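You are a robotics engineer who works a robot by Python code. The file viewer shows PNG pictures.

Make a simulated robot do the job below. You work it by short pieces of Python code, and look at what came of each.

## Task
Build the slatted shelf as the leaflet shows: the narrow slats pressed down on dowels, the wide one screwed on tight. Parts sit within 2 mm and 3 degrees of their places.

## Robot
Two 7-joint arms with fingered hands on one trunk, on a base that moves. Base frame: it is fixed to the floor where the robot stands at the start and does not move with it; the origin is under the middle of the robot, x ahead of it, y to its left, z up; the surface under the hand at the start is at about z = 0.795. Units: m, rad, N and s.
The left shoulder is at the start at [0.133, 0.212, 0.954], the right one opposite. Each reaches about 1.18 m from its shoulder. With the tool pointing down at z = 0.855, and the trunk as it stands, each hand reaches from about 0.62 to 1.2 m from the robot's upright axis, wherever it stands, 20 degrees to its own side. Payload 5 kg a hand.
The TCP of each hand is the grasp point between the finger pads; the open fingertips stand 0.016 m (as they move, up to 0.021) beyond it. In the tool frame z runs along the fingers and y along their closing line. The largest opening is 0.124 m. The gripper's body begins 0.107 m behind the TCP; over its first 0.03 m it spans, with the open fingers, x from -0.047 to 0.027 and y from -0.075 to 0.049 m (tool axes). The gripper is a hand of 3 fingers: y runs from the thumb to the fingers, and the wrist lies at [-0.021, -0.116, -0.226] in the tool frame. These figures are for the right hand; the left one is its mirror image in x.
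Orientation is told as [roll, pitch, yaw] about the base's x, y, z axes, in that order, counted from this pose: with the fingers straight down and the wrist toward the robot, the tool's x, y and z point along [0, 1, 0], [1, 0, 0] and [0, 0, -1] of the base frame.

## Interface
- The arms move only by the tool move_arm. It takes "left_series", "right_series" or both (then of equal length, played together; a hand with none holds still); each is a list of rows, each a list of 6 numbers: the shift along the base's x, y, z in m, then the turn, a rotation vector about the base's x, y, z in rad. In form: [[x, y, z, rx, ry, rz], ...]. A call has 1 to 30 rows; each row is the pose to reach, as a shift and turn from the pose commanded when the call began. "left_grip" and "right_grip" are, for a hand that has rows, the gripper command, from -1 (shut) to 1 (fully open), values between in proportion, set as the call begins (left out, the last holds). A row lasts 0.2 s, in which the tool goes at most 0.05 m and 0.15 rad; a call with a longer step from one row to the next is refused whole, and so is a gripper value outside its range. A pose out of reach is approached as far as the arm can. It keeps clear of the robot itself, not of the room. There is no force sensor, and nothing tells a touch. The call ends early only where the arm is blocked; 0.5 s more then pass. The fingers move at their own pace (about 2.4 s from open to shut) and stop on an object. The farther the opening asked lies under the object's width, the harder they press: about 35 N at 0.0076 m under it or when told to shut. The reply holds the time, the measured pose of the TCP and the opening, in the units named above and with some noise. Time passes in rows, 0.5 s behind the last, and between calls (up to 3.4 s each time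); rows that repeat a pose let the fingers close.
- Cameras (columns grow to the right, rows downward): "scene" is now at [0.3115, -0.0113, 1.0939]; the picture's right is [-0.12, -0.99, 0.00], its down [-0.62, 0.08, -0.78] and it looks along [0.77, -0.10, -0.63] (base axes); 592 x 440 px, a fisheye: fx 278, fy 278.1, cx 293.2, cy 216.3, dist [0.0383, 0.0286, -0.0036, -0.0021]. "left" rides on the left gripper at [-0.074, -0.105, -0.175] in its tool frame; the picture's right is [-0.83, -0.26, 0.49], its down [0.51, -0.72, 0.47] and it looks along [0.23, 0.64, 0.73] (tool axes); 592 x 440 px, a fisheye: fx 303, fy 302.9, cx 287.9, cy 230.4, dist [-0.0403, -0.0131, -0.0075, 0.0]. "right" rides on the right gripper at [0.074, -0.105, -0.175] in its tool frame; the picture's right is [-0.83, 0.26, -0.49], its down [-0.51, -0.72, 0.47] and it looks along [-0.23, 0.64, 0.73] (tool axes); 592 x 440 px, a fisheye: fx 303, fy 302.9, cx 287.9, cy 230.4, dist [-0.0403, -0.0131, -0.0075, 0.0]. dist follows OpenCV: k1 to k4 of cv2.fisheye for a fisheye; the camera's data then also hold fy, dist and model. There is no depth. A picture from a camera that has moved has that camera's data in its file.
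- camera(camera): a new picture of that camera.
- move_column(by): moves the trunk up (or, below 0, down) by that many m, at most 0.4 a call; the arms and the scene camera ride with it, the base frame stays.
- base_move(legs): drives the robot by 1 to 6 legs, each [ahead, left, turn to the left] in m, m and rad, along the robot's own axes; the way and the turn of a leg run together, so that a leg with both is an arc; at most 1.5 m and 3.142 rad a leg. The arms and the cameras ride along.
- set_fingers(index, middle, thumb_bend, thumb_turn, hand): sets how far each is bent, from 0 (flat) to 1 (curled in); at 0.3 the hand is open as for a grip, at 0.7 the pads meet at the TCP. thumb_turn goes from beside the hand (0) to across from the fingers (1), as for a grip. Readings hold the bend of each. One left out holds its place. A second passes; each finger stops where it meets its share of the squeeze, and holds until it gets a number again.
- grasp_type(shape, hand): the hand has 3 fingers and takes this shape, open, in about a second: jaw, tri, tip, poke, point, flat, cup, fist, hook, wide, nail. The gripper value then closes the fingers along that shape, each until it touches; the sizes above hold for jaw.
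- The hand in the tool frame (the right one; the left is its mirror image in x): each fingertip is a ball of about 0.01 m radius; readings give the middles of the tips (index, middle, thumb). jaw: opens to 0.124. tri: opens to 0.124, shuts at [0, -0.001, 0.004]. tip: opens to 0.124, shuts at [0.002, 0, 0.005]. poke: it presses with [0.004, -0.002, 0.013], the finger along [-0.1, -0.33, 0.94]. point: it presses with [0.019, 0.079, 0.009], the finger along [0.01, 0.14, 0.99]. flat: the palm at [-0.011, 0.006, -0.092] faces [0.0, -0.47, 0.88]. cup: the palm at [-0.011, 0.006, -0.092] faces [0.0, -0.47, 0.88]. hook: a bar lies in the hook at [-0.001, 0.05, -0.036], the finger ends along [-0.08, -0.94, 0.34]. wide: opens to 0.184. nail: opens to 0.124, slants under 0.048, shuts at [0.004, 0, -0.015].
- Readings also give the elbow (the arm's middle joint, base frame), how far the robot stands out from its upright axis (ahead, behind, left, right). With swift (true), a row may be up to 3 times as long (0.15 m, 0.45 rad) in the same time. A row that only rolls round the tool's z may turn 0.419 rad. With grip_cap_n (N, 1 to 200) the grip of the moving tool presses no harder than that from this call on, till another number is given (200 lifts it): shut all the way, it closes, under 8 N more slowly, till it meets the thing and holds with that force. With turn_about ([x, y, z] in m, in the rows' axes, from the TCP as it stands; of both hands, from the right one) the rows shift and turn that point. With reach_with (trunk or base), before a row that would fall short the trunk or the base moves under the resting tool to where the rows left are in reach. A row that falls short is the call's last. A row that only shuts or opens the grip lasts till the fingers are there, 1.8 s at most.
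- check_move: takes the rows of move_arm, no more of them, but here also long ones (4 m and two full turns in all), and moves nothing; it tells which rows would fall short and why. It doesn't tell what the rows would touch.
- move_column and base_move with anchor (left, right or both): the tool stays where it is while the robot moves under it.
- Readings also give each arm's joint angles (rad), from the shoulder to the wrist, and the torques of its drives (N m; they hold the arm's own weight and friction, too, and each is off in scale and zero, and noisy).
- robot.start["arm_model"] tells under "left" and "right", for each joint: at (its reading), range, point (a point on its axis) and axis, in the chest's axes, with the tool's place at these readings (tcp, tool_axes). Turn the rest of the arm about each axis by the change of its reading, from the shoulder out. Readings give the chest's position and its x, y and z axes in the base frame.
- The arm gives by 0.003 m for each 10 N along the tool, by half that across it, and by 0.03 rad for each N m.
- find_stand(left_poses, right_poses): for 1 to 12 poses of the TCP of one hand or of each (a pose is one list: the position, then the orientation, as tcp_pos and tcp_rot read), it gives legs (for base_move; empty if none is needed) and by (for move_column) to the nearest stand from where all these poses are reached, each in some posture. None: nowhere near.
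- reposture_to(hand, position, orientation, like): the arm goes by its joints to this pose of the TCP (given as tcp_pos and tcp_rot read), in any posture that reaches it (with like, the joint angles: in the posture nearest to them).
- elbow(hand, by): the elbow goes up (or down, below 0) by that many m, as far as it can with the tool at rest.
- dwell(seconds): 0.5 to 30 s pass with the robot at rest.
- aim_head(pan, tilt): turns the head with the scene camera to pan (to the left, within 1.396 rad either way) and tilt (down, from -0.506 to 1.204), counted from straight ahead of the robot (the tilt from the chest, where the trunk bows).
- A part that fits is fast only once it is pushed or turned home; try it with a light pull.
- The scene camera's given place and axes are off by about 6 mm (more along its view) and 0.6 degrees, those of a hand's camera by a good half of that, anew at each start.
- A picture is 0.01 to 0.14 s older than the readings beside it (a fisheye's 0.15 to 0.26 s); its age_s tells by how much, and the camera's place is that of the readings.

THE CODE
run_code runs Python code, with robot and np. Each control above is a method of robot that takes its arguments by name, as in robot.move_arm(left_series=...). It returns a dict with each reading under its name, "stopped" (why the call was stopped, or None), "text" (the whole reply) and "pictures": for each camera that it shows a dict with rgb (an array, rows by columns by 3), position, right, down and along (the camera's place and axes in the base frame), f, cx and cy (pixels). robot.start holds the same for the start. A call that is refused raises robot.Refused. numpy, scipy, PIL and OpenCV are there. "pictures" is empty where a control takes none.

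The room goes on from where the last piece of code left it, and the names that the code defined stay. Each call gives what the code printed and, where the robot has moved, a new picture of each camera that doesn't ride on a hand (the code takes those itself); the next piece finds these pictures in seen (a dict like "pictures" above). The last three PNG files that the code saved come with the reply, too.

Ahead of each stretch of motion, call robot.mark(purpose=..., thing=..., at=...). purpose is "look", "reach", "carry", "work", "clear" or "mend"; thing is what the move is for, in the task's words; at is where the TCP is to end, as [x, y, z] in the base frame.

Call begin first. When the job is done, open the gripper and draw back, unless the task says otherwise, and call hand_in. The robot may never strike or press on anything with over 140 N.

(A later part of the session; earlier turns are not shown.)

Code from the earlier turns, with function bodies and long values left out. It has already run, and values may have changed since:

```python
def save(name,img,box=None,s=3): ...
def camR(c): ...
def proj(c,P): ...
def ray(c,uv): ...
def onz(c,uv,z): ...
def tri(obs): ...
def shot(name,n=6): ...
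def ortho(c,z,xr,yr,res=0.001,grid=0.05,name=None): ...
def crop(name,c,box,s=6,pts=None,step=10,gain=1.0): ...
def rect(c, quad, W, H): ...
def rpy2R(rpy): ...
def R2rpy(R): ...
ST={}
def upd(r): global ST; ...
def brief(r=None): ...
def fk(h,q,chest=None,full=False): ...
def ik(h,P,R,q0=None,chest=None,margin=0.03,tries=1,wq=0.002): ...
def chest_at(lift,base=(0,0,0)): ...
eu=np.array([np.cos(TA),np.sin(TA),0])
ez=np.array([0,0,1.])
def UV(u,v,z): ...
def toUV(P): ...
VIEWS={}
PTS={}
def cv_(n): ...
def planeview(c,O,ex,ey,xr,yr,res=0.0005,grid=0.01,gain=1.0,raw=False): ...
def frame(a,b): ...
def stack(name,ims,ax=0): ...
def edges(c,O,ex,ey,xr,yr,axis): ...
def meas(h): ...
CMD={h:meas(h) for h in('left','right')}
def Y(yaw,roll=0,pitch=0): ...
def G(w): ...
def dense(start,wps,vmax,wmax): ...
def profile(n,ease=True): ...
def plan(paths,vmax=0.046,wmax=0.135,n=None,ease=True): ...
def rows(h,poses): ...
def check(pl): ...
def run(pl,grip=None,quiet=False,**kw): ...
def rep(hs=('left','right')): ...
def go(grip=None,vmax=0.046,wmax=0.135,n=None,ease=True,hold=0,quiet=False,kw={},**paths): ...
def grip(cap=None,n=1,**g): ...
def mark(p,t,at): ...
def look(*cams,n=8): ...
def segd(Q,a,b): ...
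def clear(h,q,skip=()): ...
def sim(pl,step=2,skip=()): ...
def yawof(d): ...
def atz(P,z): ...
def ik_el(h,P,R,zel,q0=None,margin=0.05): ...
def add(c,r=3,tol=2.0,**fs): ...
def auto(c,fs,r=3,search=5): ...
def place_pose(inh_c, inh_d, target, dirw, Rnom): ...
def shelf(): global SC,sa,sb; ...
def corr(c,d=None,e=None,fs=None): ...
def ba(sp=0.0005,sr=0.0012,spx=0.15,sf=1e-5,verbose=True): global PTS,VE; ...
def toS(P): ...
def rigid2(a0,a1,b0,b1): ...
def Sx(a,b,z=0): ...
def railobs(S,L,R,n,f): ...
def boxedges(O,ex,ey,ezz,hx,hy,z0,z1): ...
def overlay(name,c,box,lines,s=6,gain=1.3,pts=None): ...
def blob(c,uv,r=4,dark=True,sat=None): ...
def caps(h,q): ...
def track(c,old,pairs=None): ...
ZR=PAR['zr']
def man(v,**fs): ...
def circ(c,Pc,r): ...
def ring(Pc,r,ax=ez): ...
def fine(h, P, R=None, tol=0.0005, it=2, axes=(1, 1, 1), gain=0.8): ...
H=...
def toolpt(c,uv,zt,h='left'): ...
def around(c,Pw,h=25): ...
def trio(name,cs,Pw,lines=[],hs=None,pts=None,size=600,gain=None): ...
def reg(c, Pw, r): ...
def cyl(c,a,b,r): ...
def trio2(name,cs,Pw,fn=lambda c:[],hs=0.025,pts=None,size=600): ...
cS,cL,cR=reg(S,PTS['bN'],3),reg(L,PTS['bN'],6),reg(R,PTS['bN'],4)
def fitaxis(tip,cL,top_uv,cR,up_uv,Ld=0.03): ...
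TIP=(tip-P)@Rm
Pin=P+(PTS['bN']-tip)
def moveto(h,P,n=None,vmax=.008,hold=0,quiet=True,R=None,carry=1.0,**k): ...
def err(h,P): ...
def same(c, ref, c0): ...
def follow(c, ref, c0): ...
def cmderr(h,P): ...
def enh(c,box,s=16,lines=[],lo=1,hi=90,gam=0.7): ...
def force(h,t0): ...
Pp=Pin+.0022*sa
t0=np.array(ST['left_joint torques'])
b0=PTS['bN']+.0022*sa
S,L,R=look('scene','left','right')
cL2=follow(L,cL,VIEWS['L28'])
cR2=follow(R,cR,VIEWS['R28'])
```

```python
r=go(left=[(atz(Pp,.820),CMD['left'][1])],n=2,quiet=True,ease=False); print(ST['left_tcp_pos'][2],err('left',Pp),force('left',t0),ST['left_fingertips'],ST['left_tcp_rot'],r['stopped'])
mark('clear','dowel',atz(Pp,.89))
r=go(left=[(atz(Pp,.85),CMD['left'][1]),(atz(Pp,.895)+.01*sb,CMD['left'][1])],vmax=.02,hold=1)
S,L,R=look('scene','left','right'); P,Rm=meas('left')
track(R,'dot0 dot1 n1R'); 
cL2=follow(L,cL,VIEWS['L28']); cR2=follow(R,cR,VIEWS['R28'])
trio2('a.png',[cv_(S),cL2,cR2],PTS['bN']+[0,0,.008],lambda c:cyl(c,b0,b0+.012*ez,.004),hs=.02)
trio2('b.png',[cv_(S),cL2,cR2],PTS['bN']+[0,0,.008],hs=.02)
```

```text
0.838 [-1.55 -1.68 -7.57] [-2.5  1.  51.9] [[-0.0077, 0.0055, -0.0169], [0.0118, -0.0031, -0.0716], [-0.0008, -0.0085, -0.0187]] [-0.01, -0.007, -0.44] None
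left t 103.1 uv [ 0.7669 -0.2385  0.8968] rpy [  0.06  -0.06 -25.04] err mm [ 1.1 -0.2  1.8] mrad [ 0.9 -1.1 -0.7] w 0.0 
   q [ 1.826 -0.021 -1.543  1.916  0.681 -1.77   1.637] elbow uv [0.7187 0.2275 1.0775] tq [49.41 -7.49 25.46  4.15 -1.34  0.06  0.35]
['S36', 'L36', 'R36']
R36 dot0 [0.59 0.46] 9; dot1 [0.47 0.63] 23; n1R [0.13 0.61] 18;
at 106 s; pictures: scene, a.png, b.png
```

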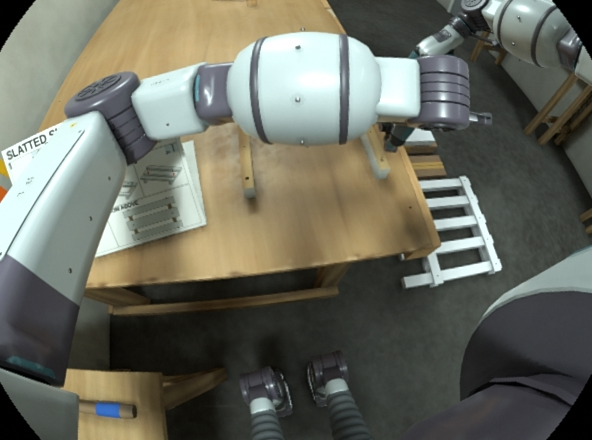

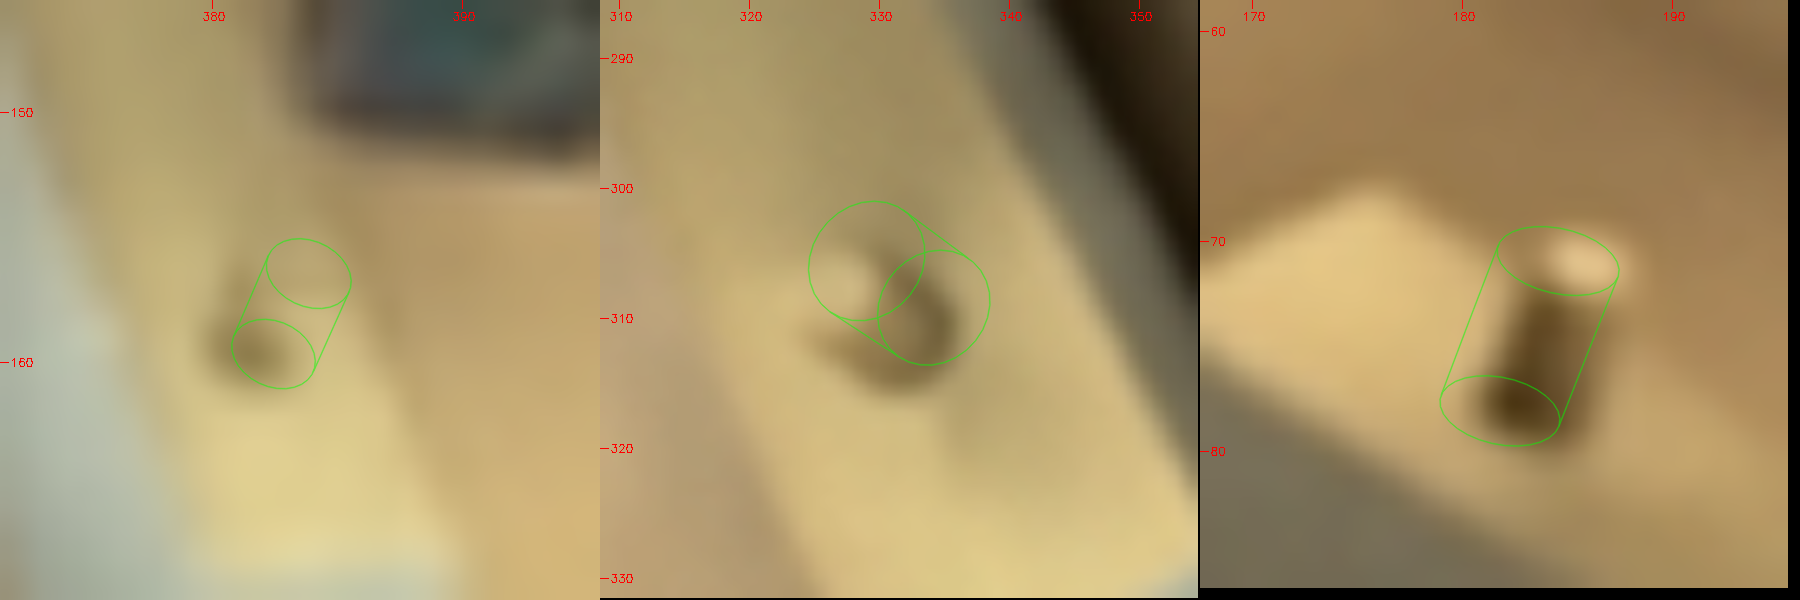

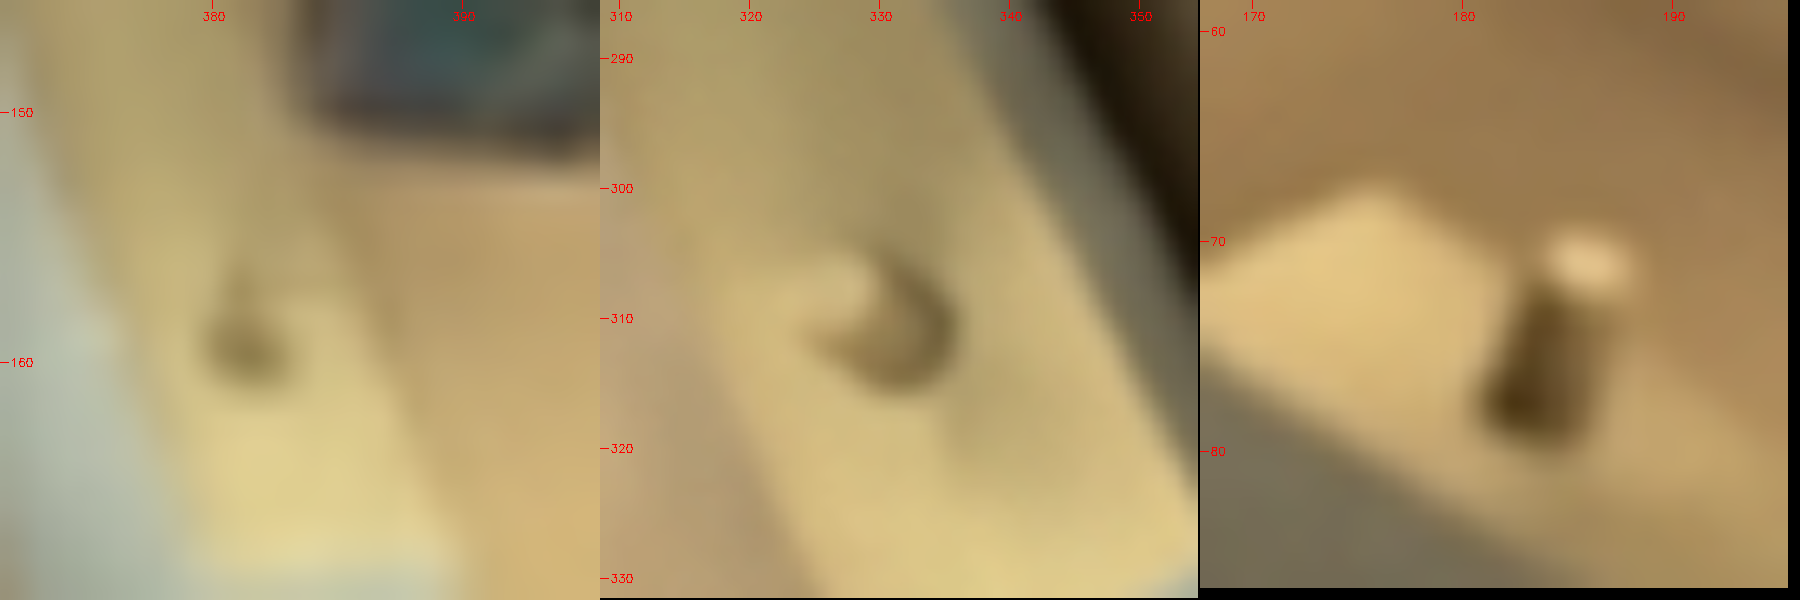

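```python
cR2=cv_(R); dR=np.array([.4,.57])
top,e=tri([(cL2,(327.2,307.6)),(cR2,np.array([186,71.0])-dR)]); base=onz(cR2,np.array([183.4,78.1])-dR,ZR); print(toS(top),e,toS(base))
b1=atz(top,ZR); Pq=atz(b1-Rm@(TIP*[1,1,0]),.8322)
mark('work','dowel',Pq)
r=go(left=[(atz(Pq,.86),CMD['left'][1]),(Pq,CMD['left'][1])],vmax=.012,grip=dict(left=G(.018)),quiet=True); print(err('left',Pq))
r=grip(cap=8,left=-1); print(ST['left_fingertips'])
Ra=look('right'); za=ST['left_tcp_pos'][2]
r=go(left=[(CMD['left'][0]+[0,0,.005],CMD['left'][1])],n=2,hold=1); print(ST['left_tcp_pos'][2]-za,ST['left_fingertips'])
Rb=look('right')
E=boxedges((PTS['bN']+PTS['bF'])/2+.003*sa,sa,sb,ez,.115,.0125,-.04,0)
stack('a.png',[overlay(None,cv_(c),(145,50,225,120),E,s=10,gain=2.2) for c in(Ra,Rb)],1)
```

```text
[ -87.47 -150.19   11.79] [array([-0.3, -0.1]), array([-0.2,  0. ])] [ -87.1  -149.96    0.  ]
[-0.48 -0.06  0.2 ]
left t 109.5 uv [ 0.7646 -0.2462  0.8328] rpy [ -0.06   0.   -25.1 ] err mm [-1.  -0.2  0.6] mrad [-1.   0.1 -1.7] w 0.0017 
   q [ 1.765 -0.026 -1.63   1.869  0.6   -1.7    1.663] elbow uv [0.7067 0.2245 1.0464] tq [49.52 -8.57 24.82  5.48 -1.18 -0.05  0.31]
[[-0.0062, 0.0087, -0.0149], [0.0113, -0.0046, -0.0631], [-0.002, -0.0133, -0.0162]]
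['R37']
left t 110.3 uv [ 0.7642 -0.2457  0.8366] rpy [  0.06   0.   -25.1 ] err mm [-1.4  0.3 -0.6] mrad [ 1.  -0.1 -1.7] w 0.0 
   q [ 1.768 -0.026 -1.623  1.873  0.606 -1.707  1.66 ] elbow uv [0.7066 0.2191 1.05  ] tq [49.74 -9.62 26.31  5.25 -1.38 -0.07  0.3 ]
0.0038000000000000256 [[-0.0066, 0.008, -0.0141], [0.012, -0.0029, -0.0709], [-0.0029, -0.0132, -0.016]]
['R38']
at 110 s; pictures: scene, a.png
```

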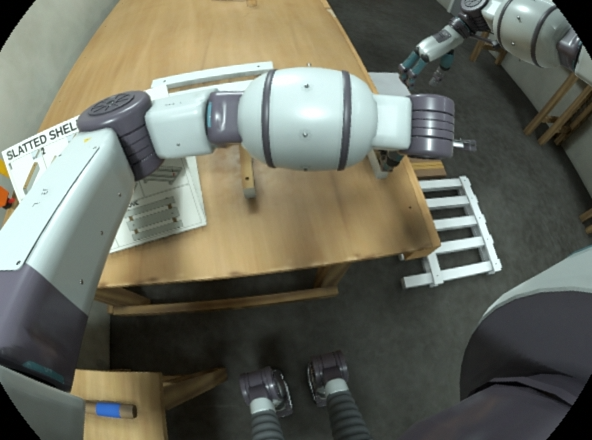

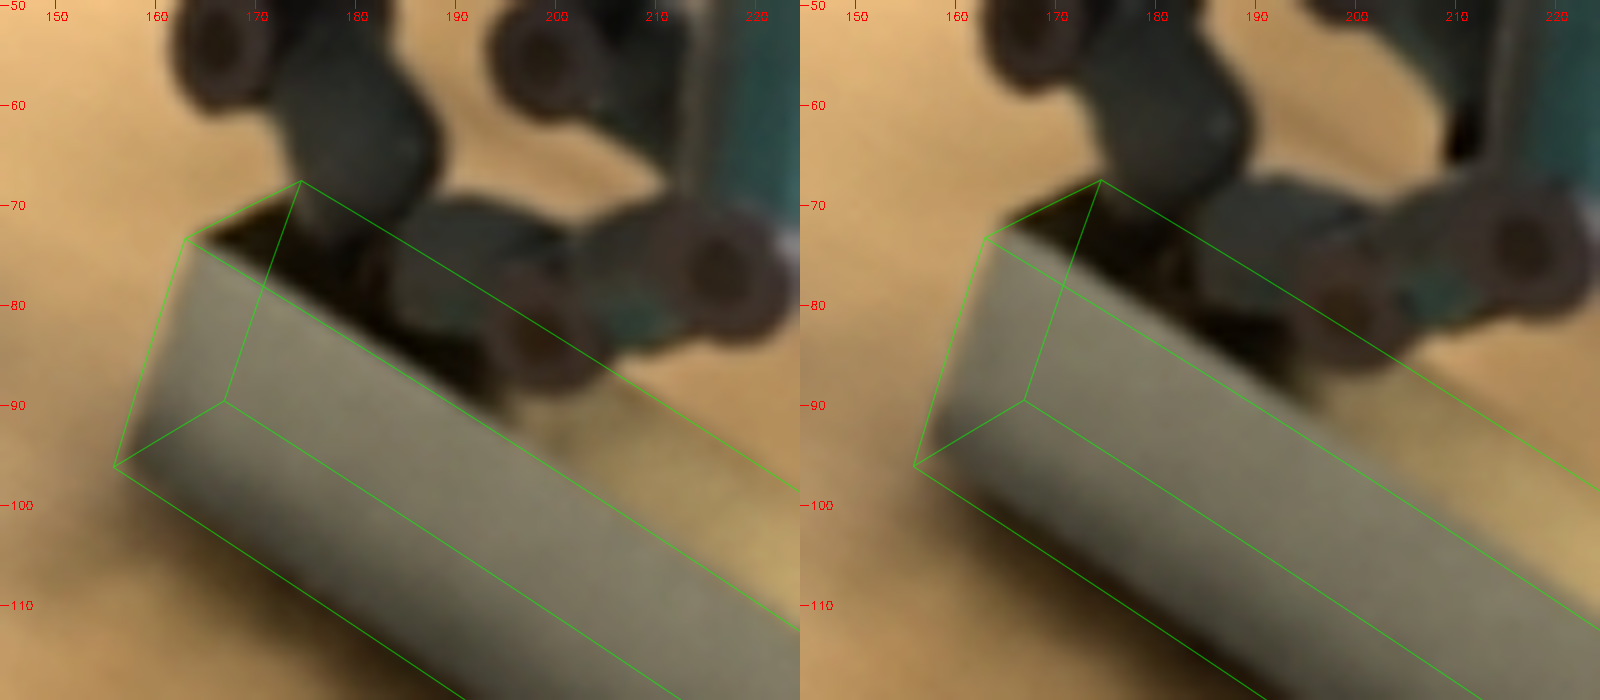

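```python
Pn=atz(Pq-.0024*sa-.0042*sb,.8325)
r=go(left=[(atz(Pn,.836),CMD['left'][1]),(Pn,CMD['left'][1])],n=3,quiet=True); print(err('left',Pn))
mark('clear','dowel',atz(Pn,.9))
r=grip(left=G(.02))
r=go(left=[(atz(Pn,.87),CMD['left'][1]),(atz(Pn,.93)+.03*sb,CMD['left'][1])],vmax=.03)
dB=H['B']; PIN=np.array([-.0050,-.0012,0]); Rg=Y(40); Pg=atz(dB-Rg@PIN,.85)
q=np.array(ST['left_joint angles'])
pl=plan(dict(left=[(UV(.92,.08,1.07),Y(-15)),(UV(1.0,.45,1.1),Y(15)),(atz(Pg,1.03)+.015*eu,Y(38)),(atz(Pg,.95),Rg)])); sim(pl)
```

```text
[0.63 0.38 1.4 ]
left t 112.7 uv [ 0.7641 -0.2511  0.834 ] rpy [  0.     0.   -25.04] err mm [ 0.8 -0.8  1.5] mrad [ 0.   0.  -0.7] w 0.0206 
   q [ 1.761 -0.037 -1.627  1.862  0.599 -1.707  1.662] elbow uv [0.7057 0.214  1.0454] tq [49.72 -8.91 25.29  5.93 -1.28 -0.02  0.3 ]
left t 114.2 uv [ 0.761  -0.2211  0.9303] rpy [ -0.11   0.   -25.04] err mm [-1.3 -0.8  0.3] mrad [-2.   0.1 -0.7] w 0.0206 
   q [ 1.899  0.014 -1.536  1.972  0.761 -1.772  1.67 ] elbow uv [0.7255 0.2418 1.116 ] tq [50.08 -4.85 26.32  2.96 -1.21 -0.06  0.28]
left ['110 elb/le', '126 elb/le', '147 elb/le', '137 fing/le', '80 thumb/le', '77 thumb/le', '110 thumb/le', '136 thumb/le', '146 thumb/le', '137 elb/wa', '121 thumb/ye', '72 thumb/ye', '64 thumb/ye', '64 thumb/ye'] 
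  q [ 1.861   1.1581 -1.3191  1.5263  0.8509 -1.4482  1.3433] elbow [0.4202 0.6622 1.1625]
at 114 s; pictures: scene
```

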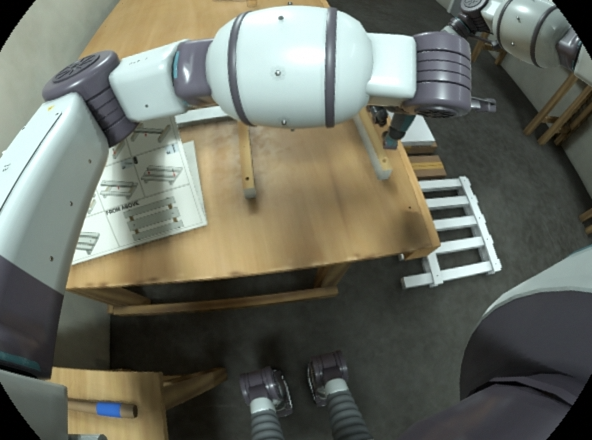

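```python
def jline(h,q1,n=12):
    q0=np.array(ST[h+'_joint angles']); out=[]
    for t in np.linspace(0,1,n):
        q=q0+(q1-q0)*t; d,k,o=clear(h,q); out.append('%s %.0f %s/%s'%(np.round(toUV(fk(h,q)[0]),2),d*1e3,k,o[:2]))
    print('\n'.join(out))
qblk=np.array([2.4,1.11,-2.2,1.44,1.06,-1.14,1.48])
for z,ze in[(1.09,1.36)]:
    qh,e=ik_el('left',atz(Pg,z)+.02*eu,Rg,ze,qblk); print(qh,e); jline('left',qh)
    q=qh
    for zz in(1.0,.95,.9,.86,.826):
        q,e=ik('left',atz(Pg,zz),Rg,q,margin=0,wq=.001); print(zz,q,toUV(fk('left',q,full=True)[2][3]),clear('left',q))
```

```text
[ 2.7665  1.0004 -2.3531  1.4387  1.3024 -1.2657  1.3779] 3.207987674866433e-11
[ 0.76 -0.22  0.93] 101 elb/le
[ 0.82 -0.16  0.92] 119 elb/le
[ 0.87 -0.08  0.91] 144 elb/le
[ 0.92 -0.    0.92] 136 fore/le
[0.96 0.08 0.93] 113 hand/le
[0.99 0.17 0.95] 78 thumb/le
[1.01 0.26 0.98] 89 thumb/le
[1.02 0.35 1.01] 120 thumb/le
[1.02 0.44 1.03] 139 thumb/le
[1.   0.53 1.06] 148 thumb/le
[0.98 0.61 1.08] 148 thumb/le
[0.95 0.69 1.09] 93 fing/wa
1.0 [ 2.6925  1.0542 -2.395   1.5271  1.2073 -1.185   1.4937] [0.4297 0.6428 1.3288] (np.float64(0.06527328175253964), 'thumb', 'yellow')
0.95 [ 2.6237  1.0486 -2.4101  1.5262  1.1677 -1.1253  1.5531] [0.4396 0.6428 1.3136] (np.float64(0.06352934577180591), 'thumb', 'yellow')
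0.9 [ 2.5487  1.0351 -2.4221  1.5132  1.1288 -1.0646  1.6138] [0.4522 0.6409 1.2975] (np.float64(0.037556066716964896), 'hand', 'yellow')
0.86 [ 2.4846  1.0188 -2.4293  1.4942  1.0985 -1.0158  1.6631] [0.464  0.6381 1.2836] (np.float64(0.029582272125416136), 'hand', 'yellow')
0.826 [ 2.4272  1.0015 -2.4332  1.4718  1.0735 -0.9747  1.7051] [0.4749 0.6347 1.2707] (np.float64(0.019146040919965843), 'fore2', 'leaflet')
at 114 s; pictures: none, as the robot has not moved
```

```python
def toolx(c,uv,xt,st,h='left'):
    P,Rm=np.array(st[h+'_tcp_pos']),rpy2R(st[h+'_tcp_rot']); d=ray(c,np.array(uv,float))@Rm; o=(c['position']-P)@Rm
    return o+d*(xt-o[0])/d[0]
V28=VIEWS['R28']; st=V28['st']; P28,R28=np.array(st['left_tcp_pos']),rpy2R(st['left_tcp_rot'])
for n,uv,x in[('DIP',(204.3,62.5),-.017),('PIP',(225.7,55.5),-.018),('thumbIP',(171.5,33.5),-.015),('midPIP',(205,28),.002)]: print(n,toolx(cR,uv,x,st))
T=lambda p:P28+R28@np.array(p)
lines=[np.array([T([-.005,y,z]) for y in np.linspace(-.05,.07,10)]) for z in(-.004,-.014,-.024)]+[np.array([T([-.005,y,z]) for z in np.linspace(-.05,0,10)]) for y in(-.04,-.02,0,.02,.04,.06)]
lines+=[circ(cR,T(st['left_fingertips'][i]),.01) for i in(0,2)]
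stack('a.png',[enh(cR,(160,5,245,85),s=10,lo=0,hi=70),enh(cR,(160,5,245,85),s=10,lo=0,hi=70,lines=lines)],1)
```

```text
DIP [-0.017   0.0302 -0.0194]
PIP [-0.018   0.0524 -0.0435]
thumbIP [-0.015  -0.0356 -0.0283]
midPIP [ 0.002  -0.0017 -0.0499]
at 114 s; pictures: a.png
```

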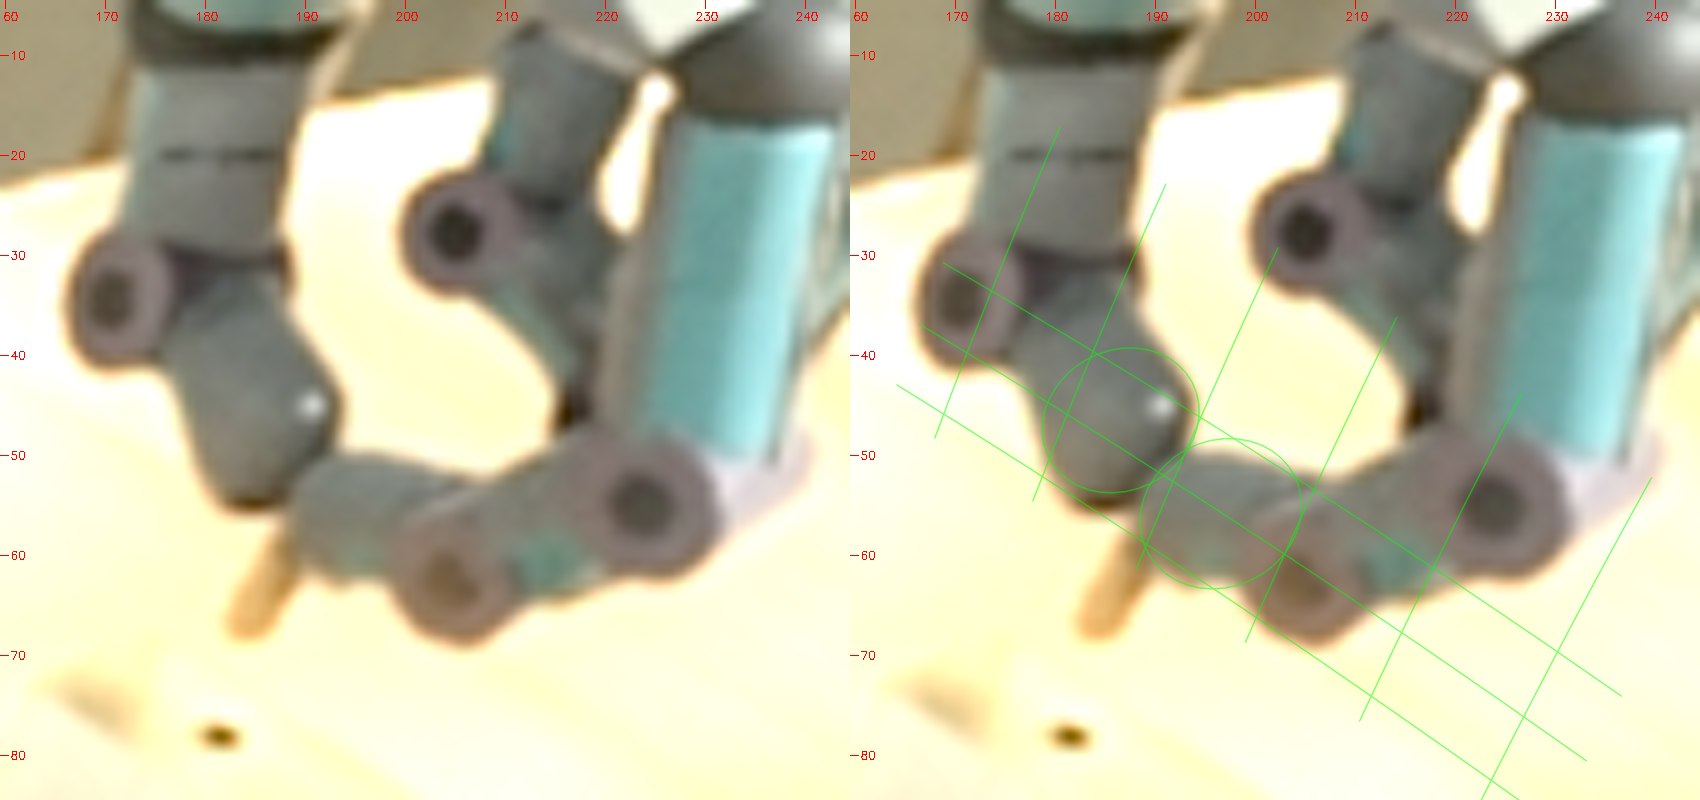

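```python
print('ref clearance at A',clear('left',VIEWS['L26']['st']['left_joint angles']))
Rg=Y(40); Pg=atz(H['D']-Rg@PIN,.85)
mark('reach','dowel',atz(Pg,.828))
obsL=(UV(.93,-.17,.89),Y(72))
qh,e=ik_el('left',atz(Pg,1.07),Rg,1.36,qblk); print(qh,e)
r=go(left=[(UV(.86,-.08,1.08),Y(-20))])
jline('left',qh,6)
def repo(h,P,R,q):
    r=upd(robot.reposture_to(hand=h,position=[float(x) for x in P],orientation=[float(x) for x in R2rpy(R)],like=[float(x) for x in q])); 
    CMD[h]=(np.array(P),R) if not r['stopped'] else meas(h); print('repo',r['stopped']); rep([h])
repo('left',atz(Pg,1.07),Rg,qh)
pl=plan(dict(left=[(atz(Pg,.865),Rg)],right=[obsL]),vmax=.035); sim(pl)
```

```text
ref clearance at A (np.float64(0.01165187137062279), 'hand', 'yellow')
[ 2.7508  0.9756 -2.4194  1.3574  1.3417 -1.1776  1.3381] 2.4193242733447514e-11
left t 116.1 uv [ 0.8594 -0.0792  1.0799] rpy [  0.   0. -20.] err mm [-0.6  0.8 -0.1] mrad [0.  0.  0.1] w 0.0206 
   q [ 2.128  0.286 -1.372  1.965  1.026 -1.735  1.489] elbow uv [0.7071 0.37   1.2256] tq [55.33 -0.22 26.17 -1.4  -1.2   0.35  0.32]
[ 0.86 -0.08  1.08] 179 elb/le
[0.94 0.04 1.06] 149 thumb/le
[1.   0.19 1.05] 84 thumb/le
[1.03 0.36 1.05] 138 thumb/le
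[1.01 0.54 1.06] 162 thumb/le
[0.96 0.72 1.06] 60 fing/wa
repo None
left t 119.2 uv [0.9608 0.7192 1.0706] rpy [-0.11  0.11 39.76] err mm [0.5 0.5 0.6] mrad [-2.7 -0.8 -4.1] w 0.0206 
   q [ 2.686  1.016 -2.29   1.356  1.283 -1.232  1.314] elbow uv [0.4439 0.6327 1.336 ] tq [ 50.05 -25.07  24.79  -6.62  -1.15   0.43   0.3 ]
left ['61 fing/wa', '61 fing/wa', '61 fing/wa', '55 hand/ye', '47 hand/ye', '47 hand/ye'] 
  q [ 2.4135  0.9901 -2.3481  1.3467  1.152  -0.99    1.5473] elbow [0.4817 0.6313 1.2689]
right ['528 fing/le', '463 fing/le', '397 fing/le', '332 fing/le', '298 fing/le', '298 fing/le'] 
  q [-0.8333  2.1457  1.0862  1.6896  2.2778 -0.9074 -1.1707] elbow [ 0.6329 -0.5527  1.2483]
at 119 s; pictures: scene
```

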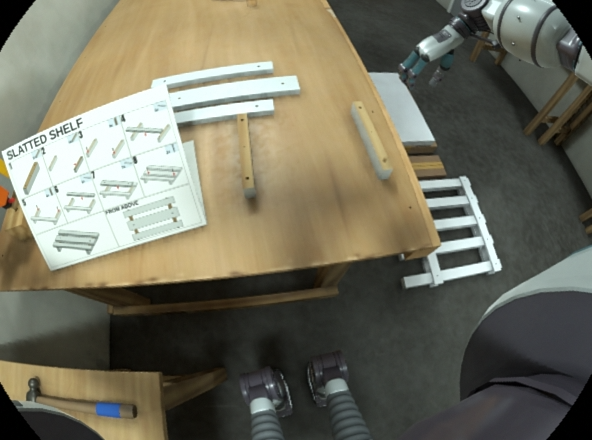

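```python
S,R=look('scene','right'); SA,RA=S,R
obsL=(UV(.93,-.11,.885),Y(72))
r=go(left=[(atz(Pg,.86),Rg)],right=[obsL],vmax=.04,hold=1); print(ST['left_fingertips'],clear('left',ST['left_joint angles']))
L=look('left'); c=corr(L); P,Rm=meas('left')
overlay('a.png',c,(240,230,400,390),[ring(H[k],.004) for k in 'BCDEF'],s=7,gain=1.6)
```

```text
['S39', 'R39']
left t 121.7 uv [0.9594 0.7179 0.8587] rpy [ 0.    0.   39.65] err mm [-0.9 -0.9 -1.3] mrad [ 0.   0.  -6.1] w 0.0206 
   q [ 2.279  1.04  -2.133  1.346  1.066 -1.059  1.504] elbow uv [0.4716 0.6407 1.2348] tq [52.93 -7.78 23.97 -4.46 -1.1   0.19  0.33]
right t 121.7 uv [ 0.928  -0.11    0.8839] rpy [ 0.23  0.23 72.14] err mm [-2.   0.  -1.1] mrad [-4.3  3.7  2.4] w 0.0596 
   q [-0.833  2.244  1.065  1.7    2.274 -0.829 -1.094] elbow uv [ 0.6664 -0.5197  1.2587] tq [29.63  4.15 14.46 -2.23  1.28  0.71  0.06]
[[-0.0054, 0.0199, -0.0139], [0.0132, -0.0037, -0.057], [-0.0025, -0.0204, -0.0161]] (np.float64(0.04507871906075845), 'hand', 'yellow')
['L40']
at 122 s; pictures: scene, a.png
```

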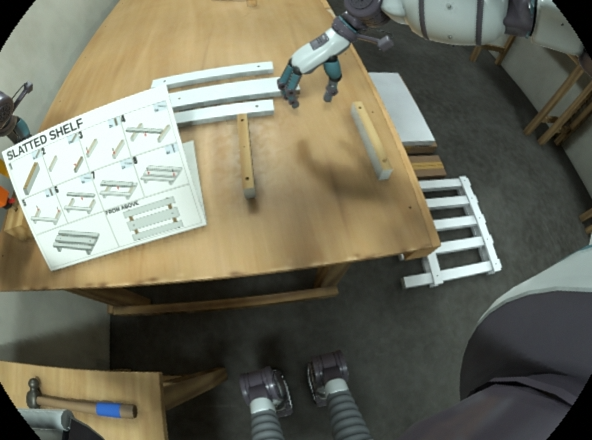

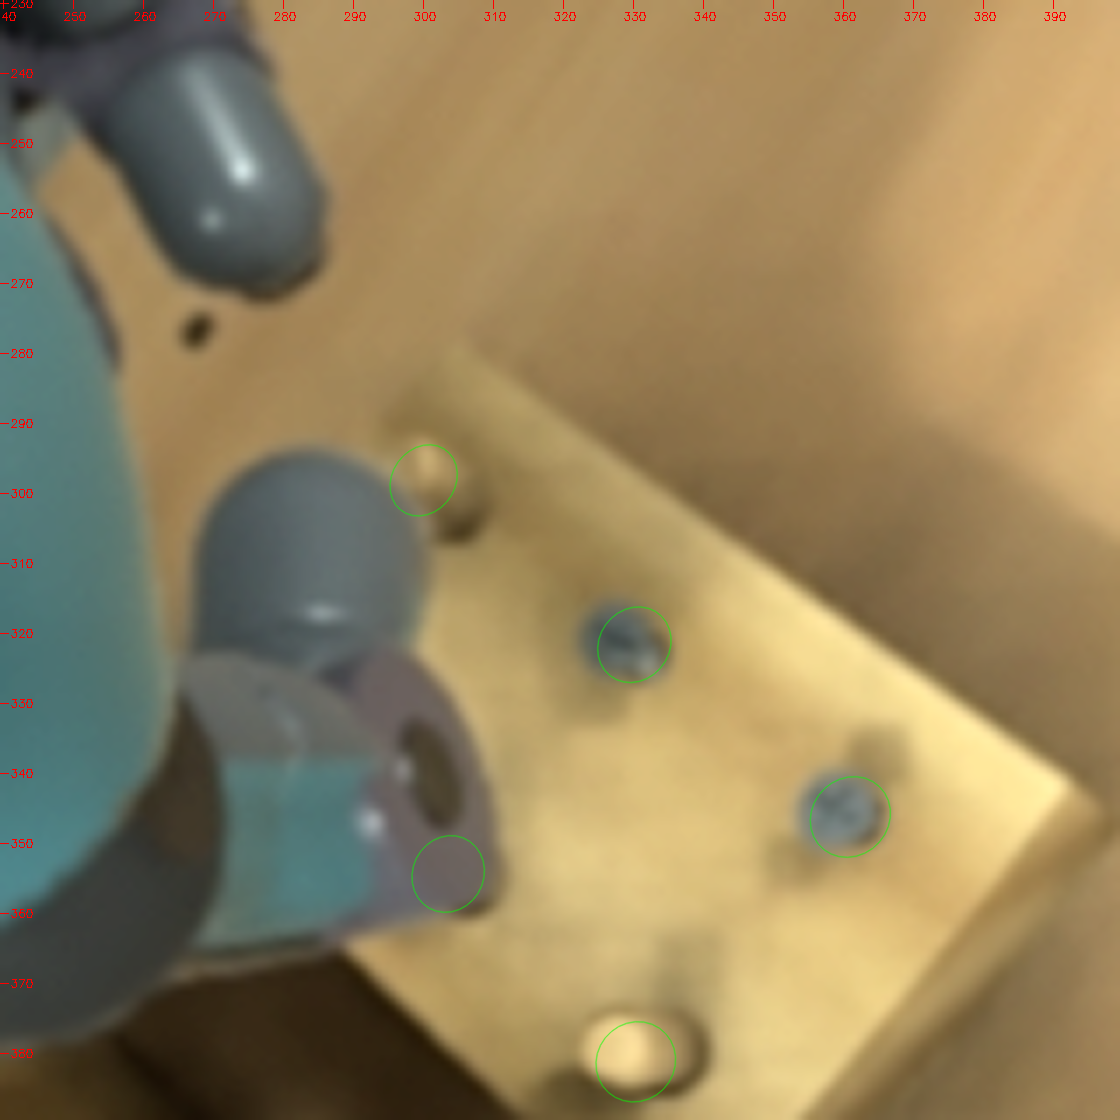

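```python
print(toolpt(corr(VIEWS['L26']),(275.5,283),-.0175))
PIN=np.array([-.0047,-.0015,0]); 
Pg=atz(H['D']+Rm@[.0004,.0006,0]-Rg@PIN,.8275)
r=go(left=[(Pg,Rg)],vmax=.011,hold=1,quiet=True); P,Rm=meas('left'); print('tool err',(Pg-P)@Rm)
L=look('left'); c=corr(L)
overlay('a.png',c,(240,230,380,370),[ring(H[k],.004) for k in 'BCDEF'],s=8,gain=1.8,pts=[P+Rm@(PIN+[0,0,-(.8445-P[2])])])
```

```text
[-0.0028 -0.0006 -0.0175]
tool err [-0.0004  0.0002  0.0002]
['L41']
at 124 s; pictures: scene, a.png
```

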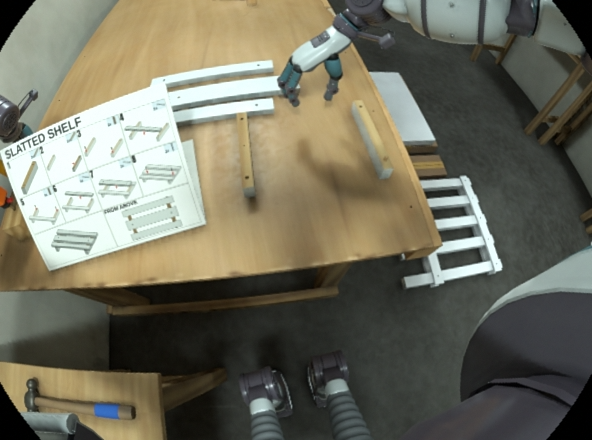

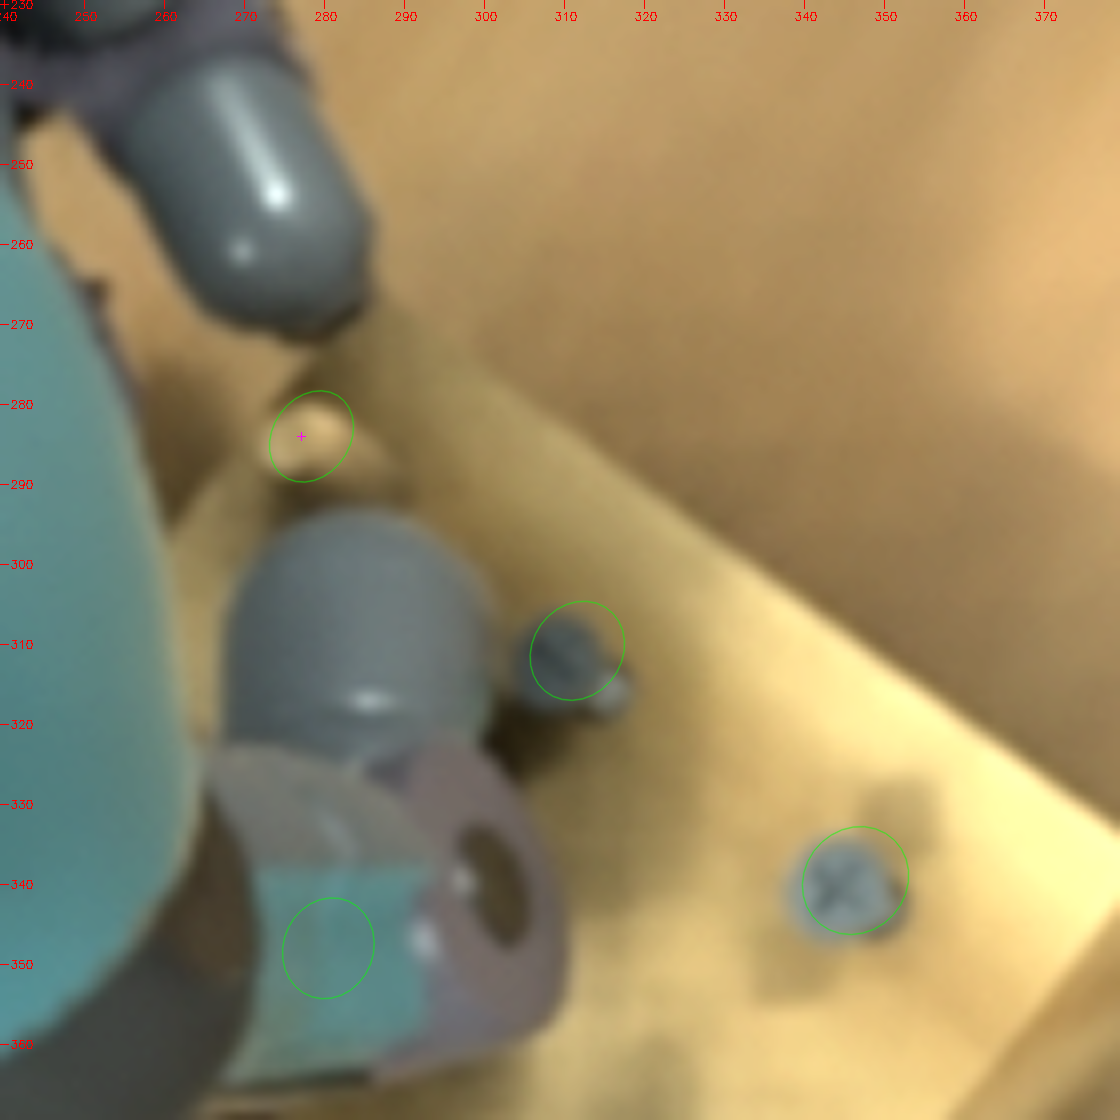

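```python
r=grip(cap=8,left=-1); print(ST['left_fingertips'])
mark('carry','dowel',PTS['aN']+[0,0,.01])
r=go(left=[(CMD['left'][0]+[0,0,.04],Rg)],vmax=.008); print(ST['left_fingertips'])
L=look('left'); c=corr(L)
overlay('a.png',c,(240,230,400,390),[],s=7,gain=1.6)
Rd=Y(-25); Pt=PTS['aN']+[0,0,.015]-Rd@TIP; P0=CMD['left'][0]
wps=[(atz(P0,.97),Y(38)),(UV(1.0,.5,1.07),Y(15)),(UV(.95,.15,1.09),Y(-12)),(UV(.80,.04,1.0),Y(-25)),(Pt+[0,0,.04],Rd),(Pt,Rd)]
pl=plan(dict(left=wps)); print(len(pl['left'])); sim(pl); check(pl)
```

```text
left t 125.5 uv [0.9604 0.7197 0.8274] rpy [ 0.    0.   39.76] err mm [-0.2  0.1 -0.1] mrad [ 0.   0.  -4.1] w 0.0032 
   q [ 2.232  1.033 -2.114  1.325  1.045 -1.035  1.522] elbow uv [0.4773 0.6394 1.2185] tq [51.93 -6.17 23.17 -4.39 -0.99  0.23  0.32]
[[-0.0065, 0.0097, -0.0152], [0.0133, -0.0037, -0.0636], [-0.0022, -0.0132, -0.0168]]
left t 127.5 uv [0.9602 0.7187 0.8681] rpy [ 0.    0.   39.76] err mm [-0.5 -0.9  0.6] mrad [ 0.   0.  -4.1] w 0.0032 
   q [ 2.276  1.056 -2.08   1.351  1.058 -1.093  1.478] elbow uv [0.4646 0.6434 1.2279] tq [51.91 -8.63 24.48 -4.35 -0.96  0.41  0.28]
[[-0.0065, 0.0097, -0.0152], [0.0127, -0.0035, -0.0656], [-0.0022, -0.0132, -0.0168]]
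['L42']
26
left ['61 fing/wa', '92 fing/wa', '134 elb/wa', '141 thumb/le', '135 thumb/le', '123 thumb/le', '104 thumb/le', '82 thumb/le', '86 thumb/le', '100 fing/le', '119 fing/le', '90 fing/le', '87 thumb/le', '87 thumb/le'] 
  q [ 2.2423  0.5841 -2.0246  2.3562  0.7168 -1.3133  1.8102] elbow [0.6369 0.5006 1.2429]
every row is in reach
left fingertips at the last pose, as now bent (base frame): [[0.726, -0.237, 0.876], [0.721, -0.213, 0.926], [0.705, -0.224, 0.878]]
at 127 s; pictures: scene, a.png
```

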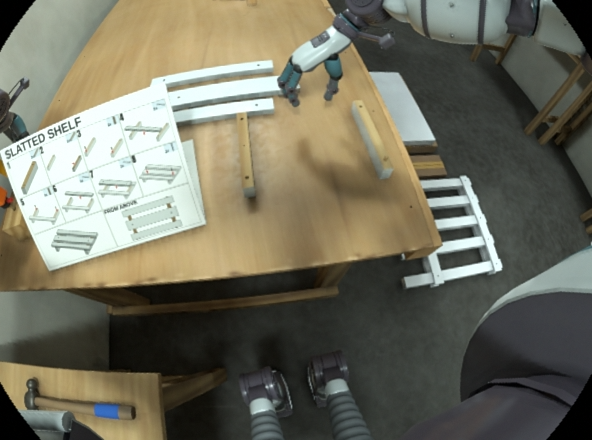

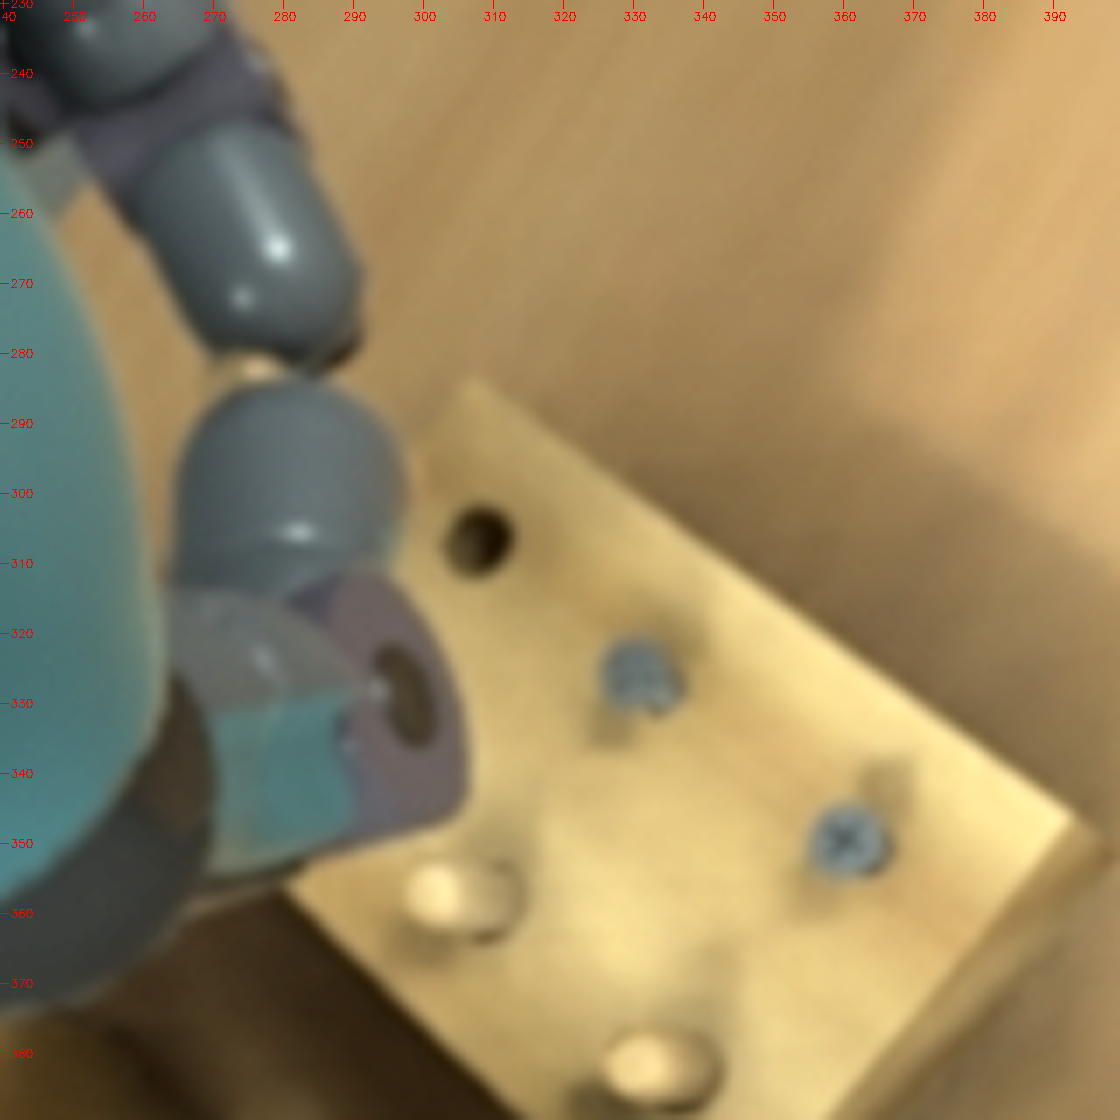

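```python
S0_,R0_=look('scene','right'); track(R0_,'aN:4 aF:5 dot0 n1R:4'); track(S0_,'aN aF dot0 dot1 n1R wL')
r=go(left=wps,hold=2); print(ST['left_fingertips'],clear('left',ST['left_joint angles']))
S,L,R=look('scene','left','right'); save('R.png',R,s=2); P,Rm=meas('left')
cS,cL,cR=reg(S,PTS['aN'],3),reg(L,PTS['aN'],6),reg(R,PTS['aN'],4); tp=P+Rm@TIP
trio2('a.png',[cS,cL,cR],PTS['aN']+[0,0,.018],lambda c:cyl(c,tp,tp+.03*ez,.0038)+[ring(PTS['aN'],.004)],hs=.022)
trio2('b.png',[cS,cL,cR],PTS['aN']+[0,0,.018],hs=.022)
```

```text
['S43', 'R43']
R43 aN [0.73 0.56] 30; aF [ 0.16 12.16] 7; dot0 [1.13 5.27] 0; n1R [ 3.26 10.57] -0; 
S43 aN [-0.09  0.02] 33; aF [-0.12  0.09] 31; dot0 [-0.21 -0.02] 15; dot1 [0.01 0.37] 9; n1R [-0.14 -0.08] 10; wL [-0.1  -0.03] 14; 
left t 133.2 uv [0.7504 0.0603 0.8596] rpy [ -0.06  -0.11 -24.87] err mm [-1.5  1.3 -0.9] mrad [-1.1 -1.9  2.3] w 0.0013 
   q [ 2.271  0.578 -2.058  2.361  0.714 -1.297  1.838] elbow uv [0.6354 0.4967 1.2513] tq [48.48 -1.02 21.7   1.76 -1.29 -0.32  0.29]
[[-0.0065, 0.0093, -0.0144], [0.0131, -0.0041, -0.0672], [-0.0031, -0.014, -0.0155]] (np.float64(0.08367681765620952), 'thumb', 'leaflet')
['S44', 'L44', 'R44']
reg S44 [3.49 7.02]
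reg L44 [1.19 1.66]
reg R44 [-0.82 -0.76]
at 133 s; pictures: scene, R.png, a.png, b.png
```

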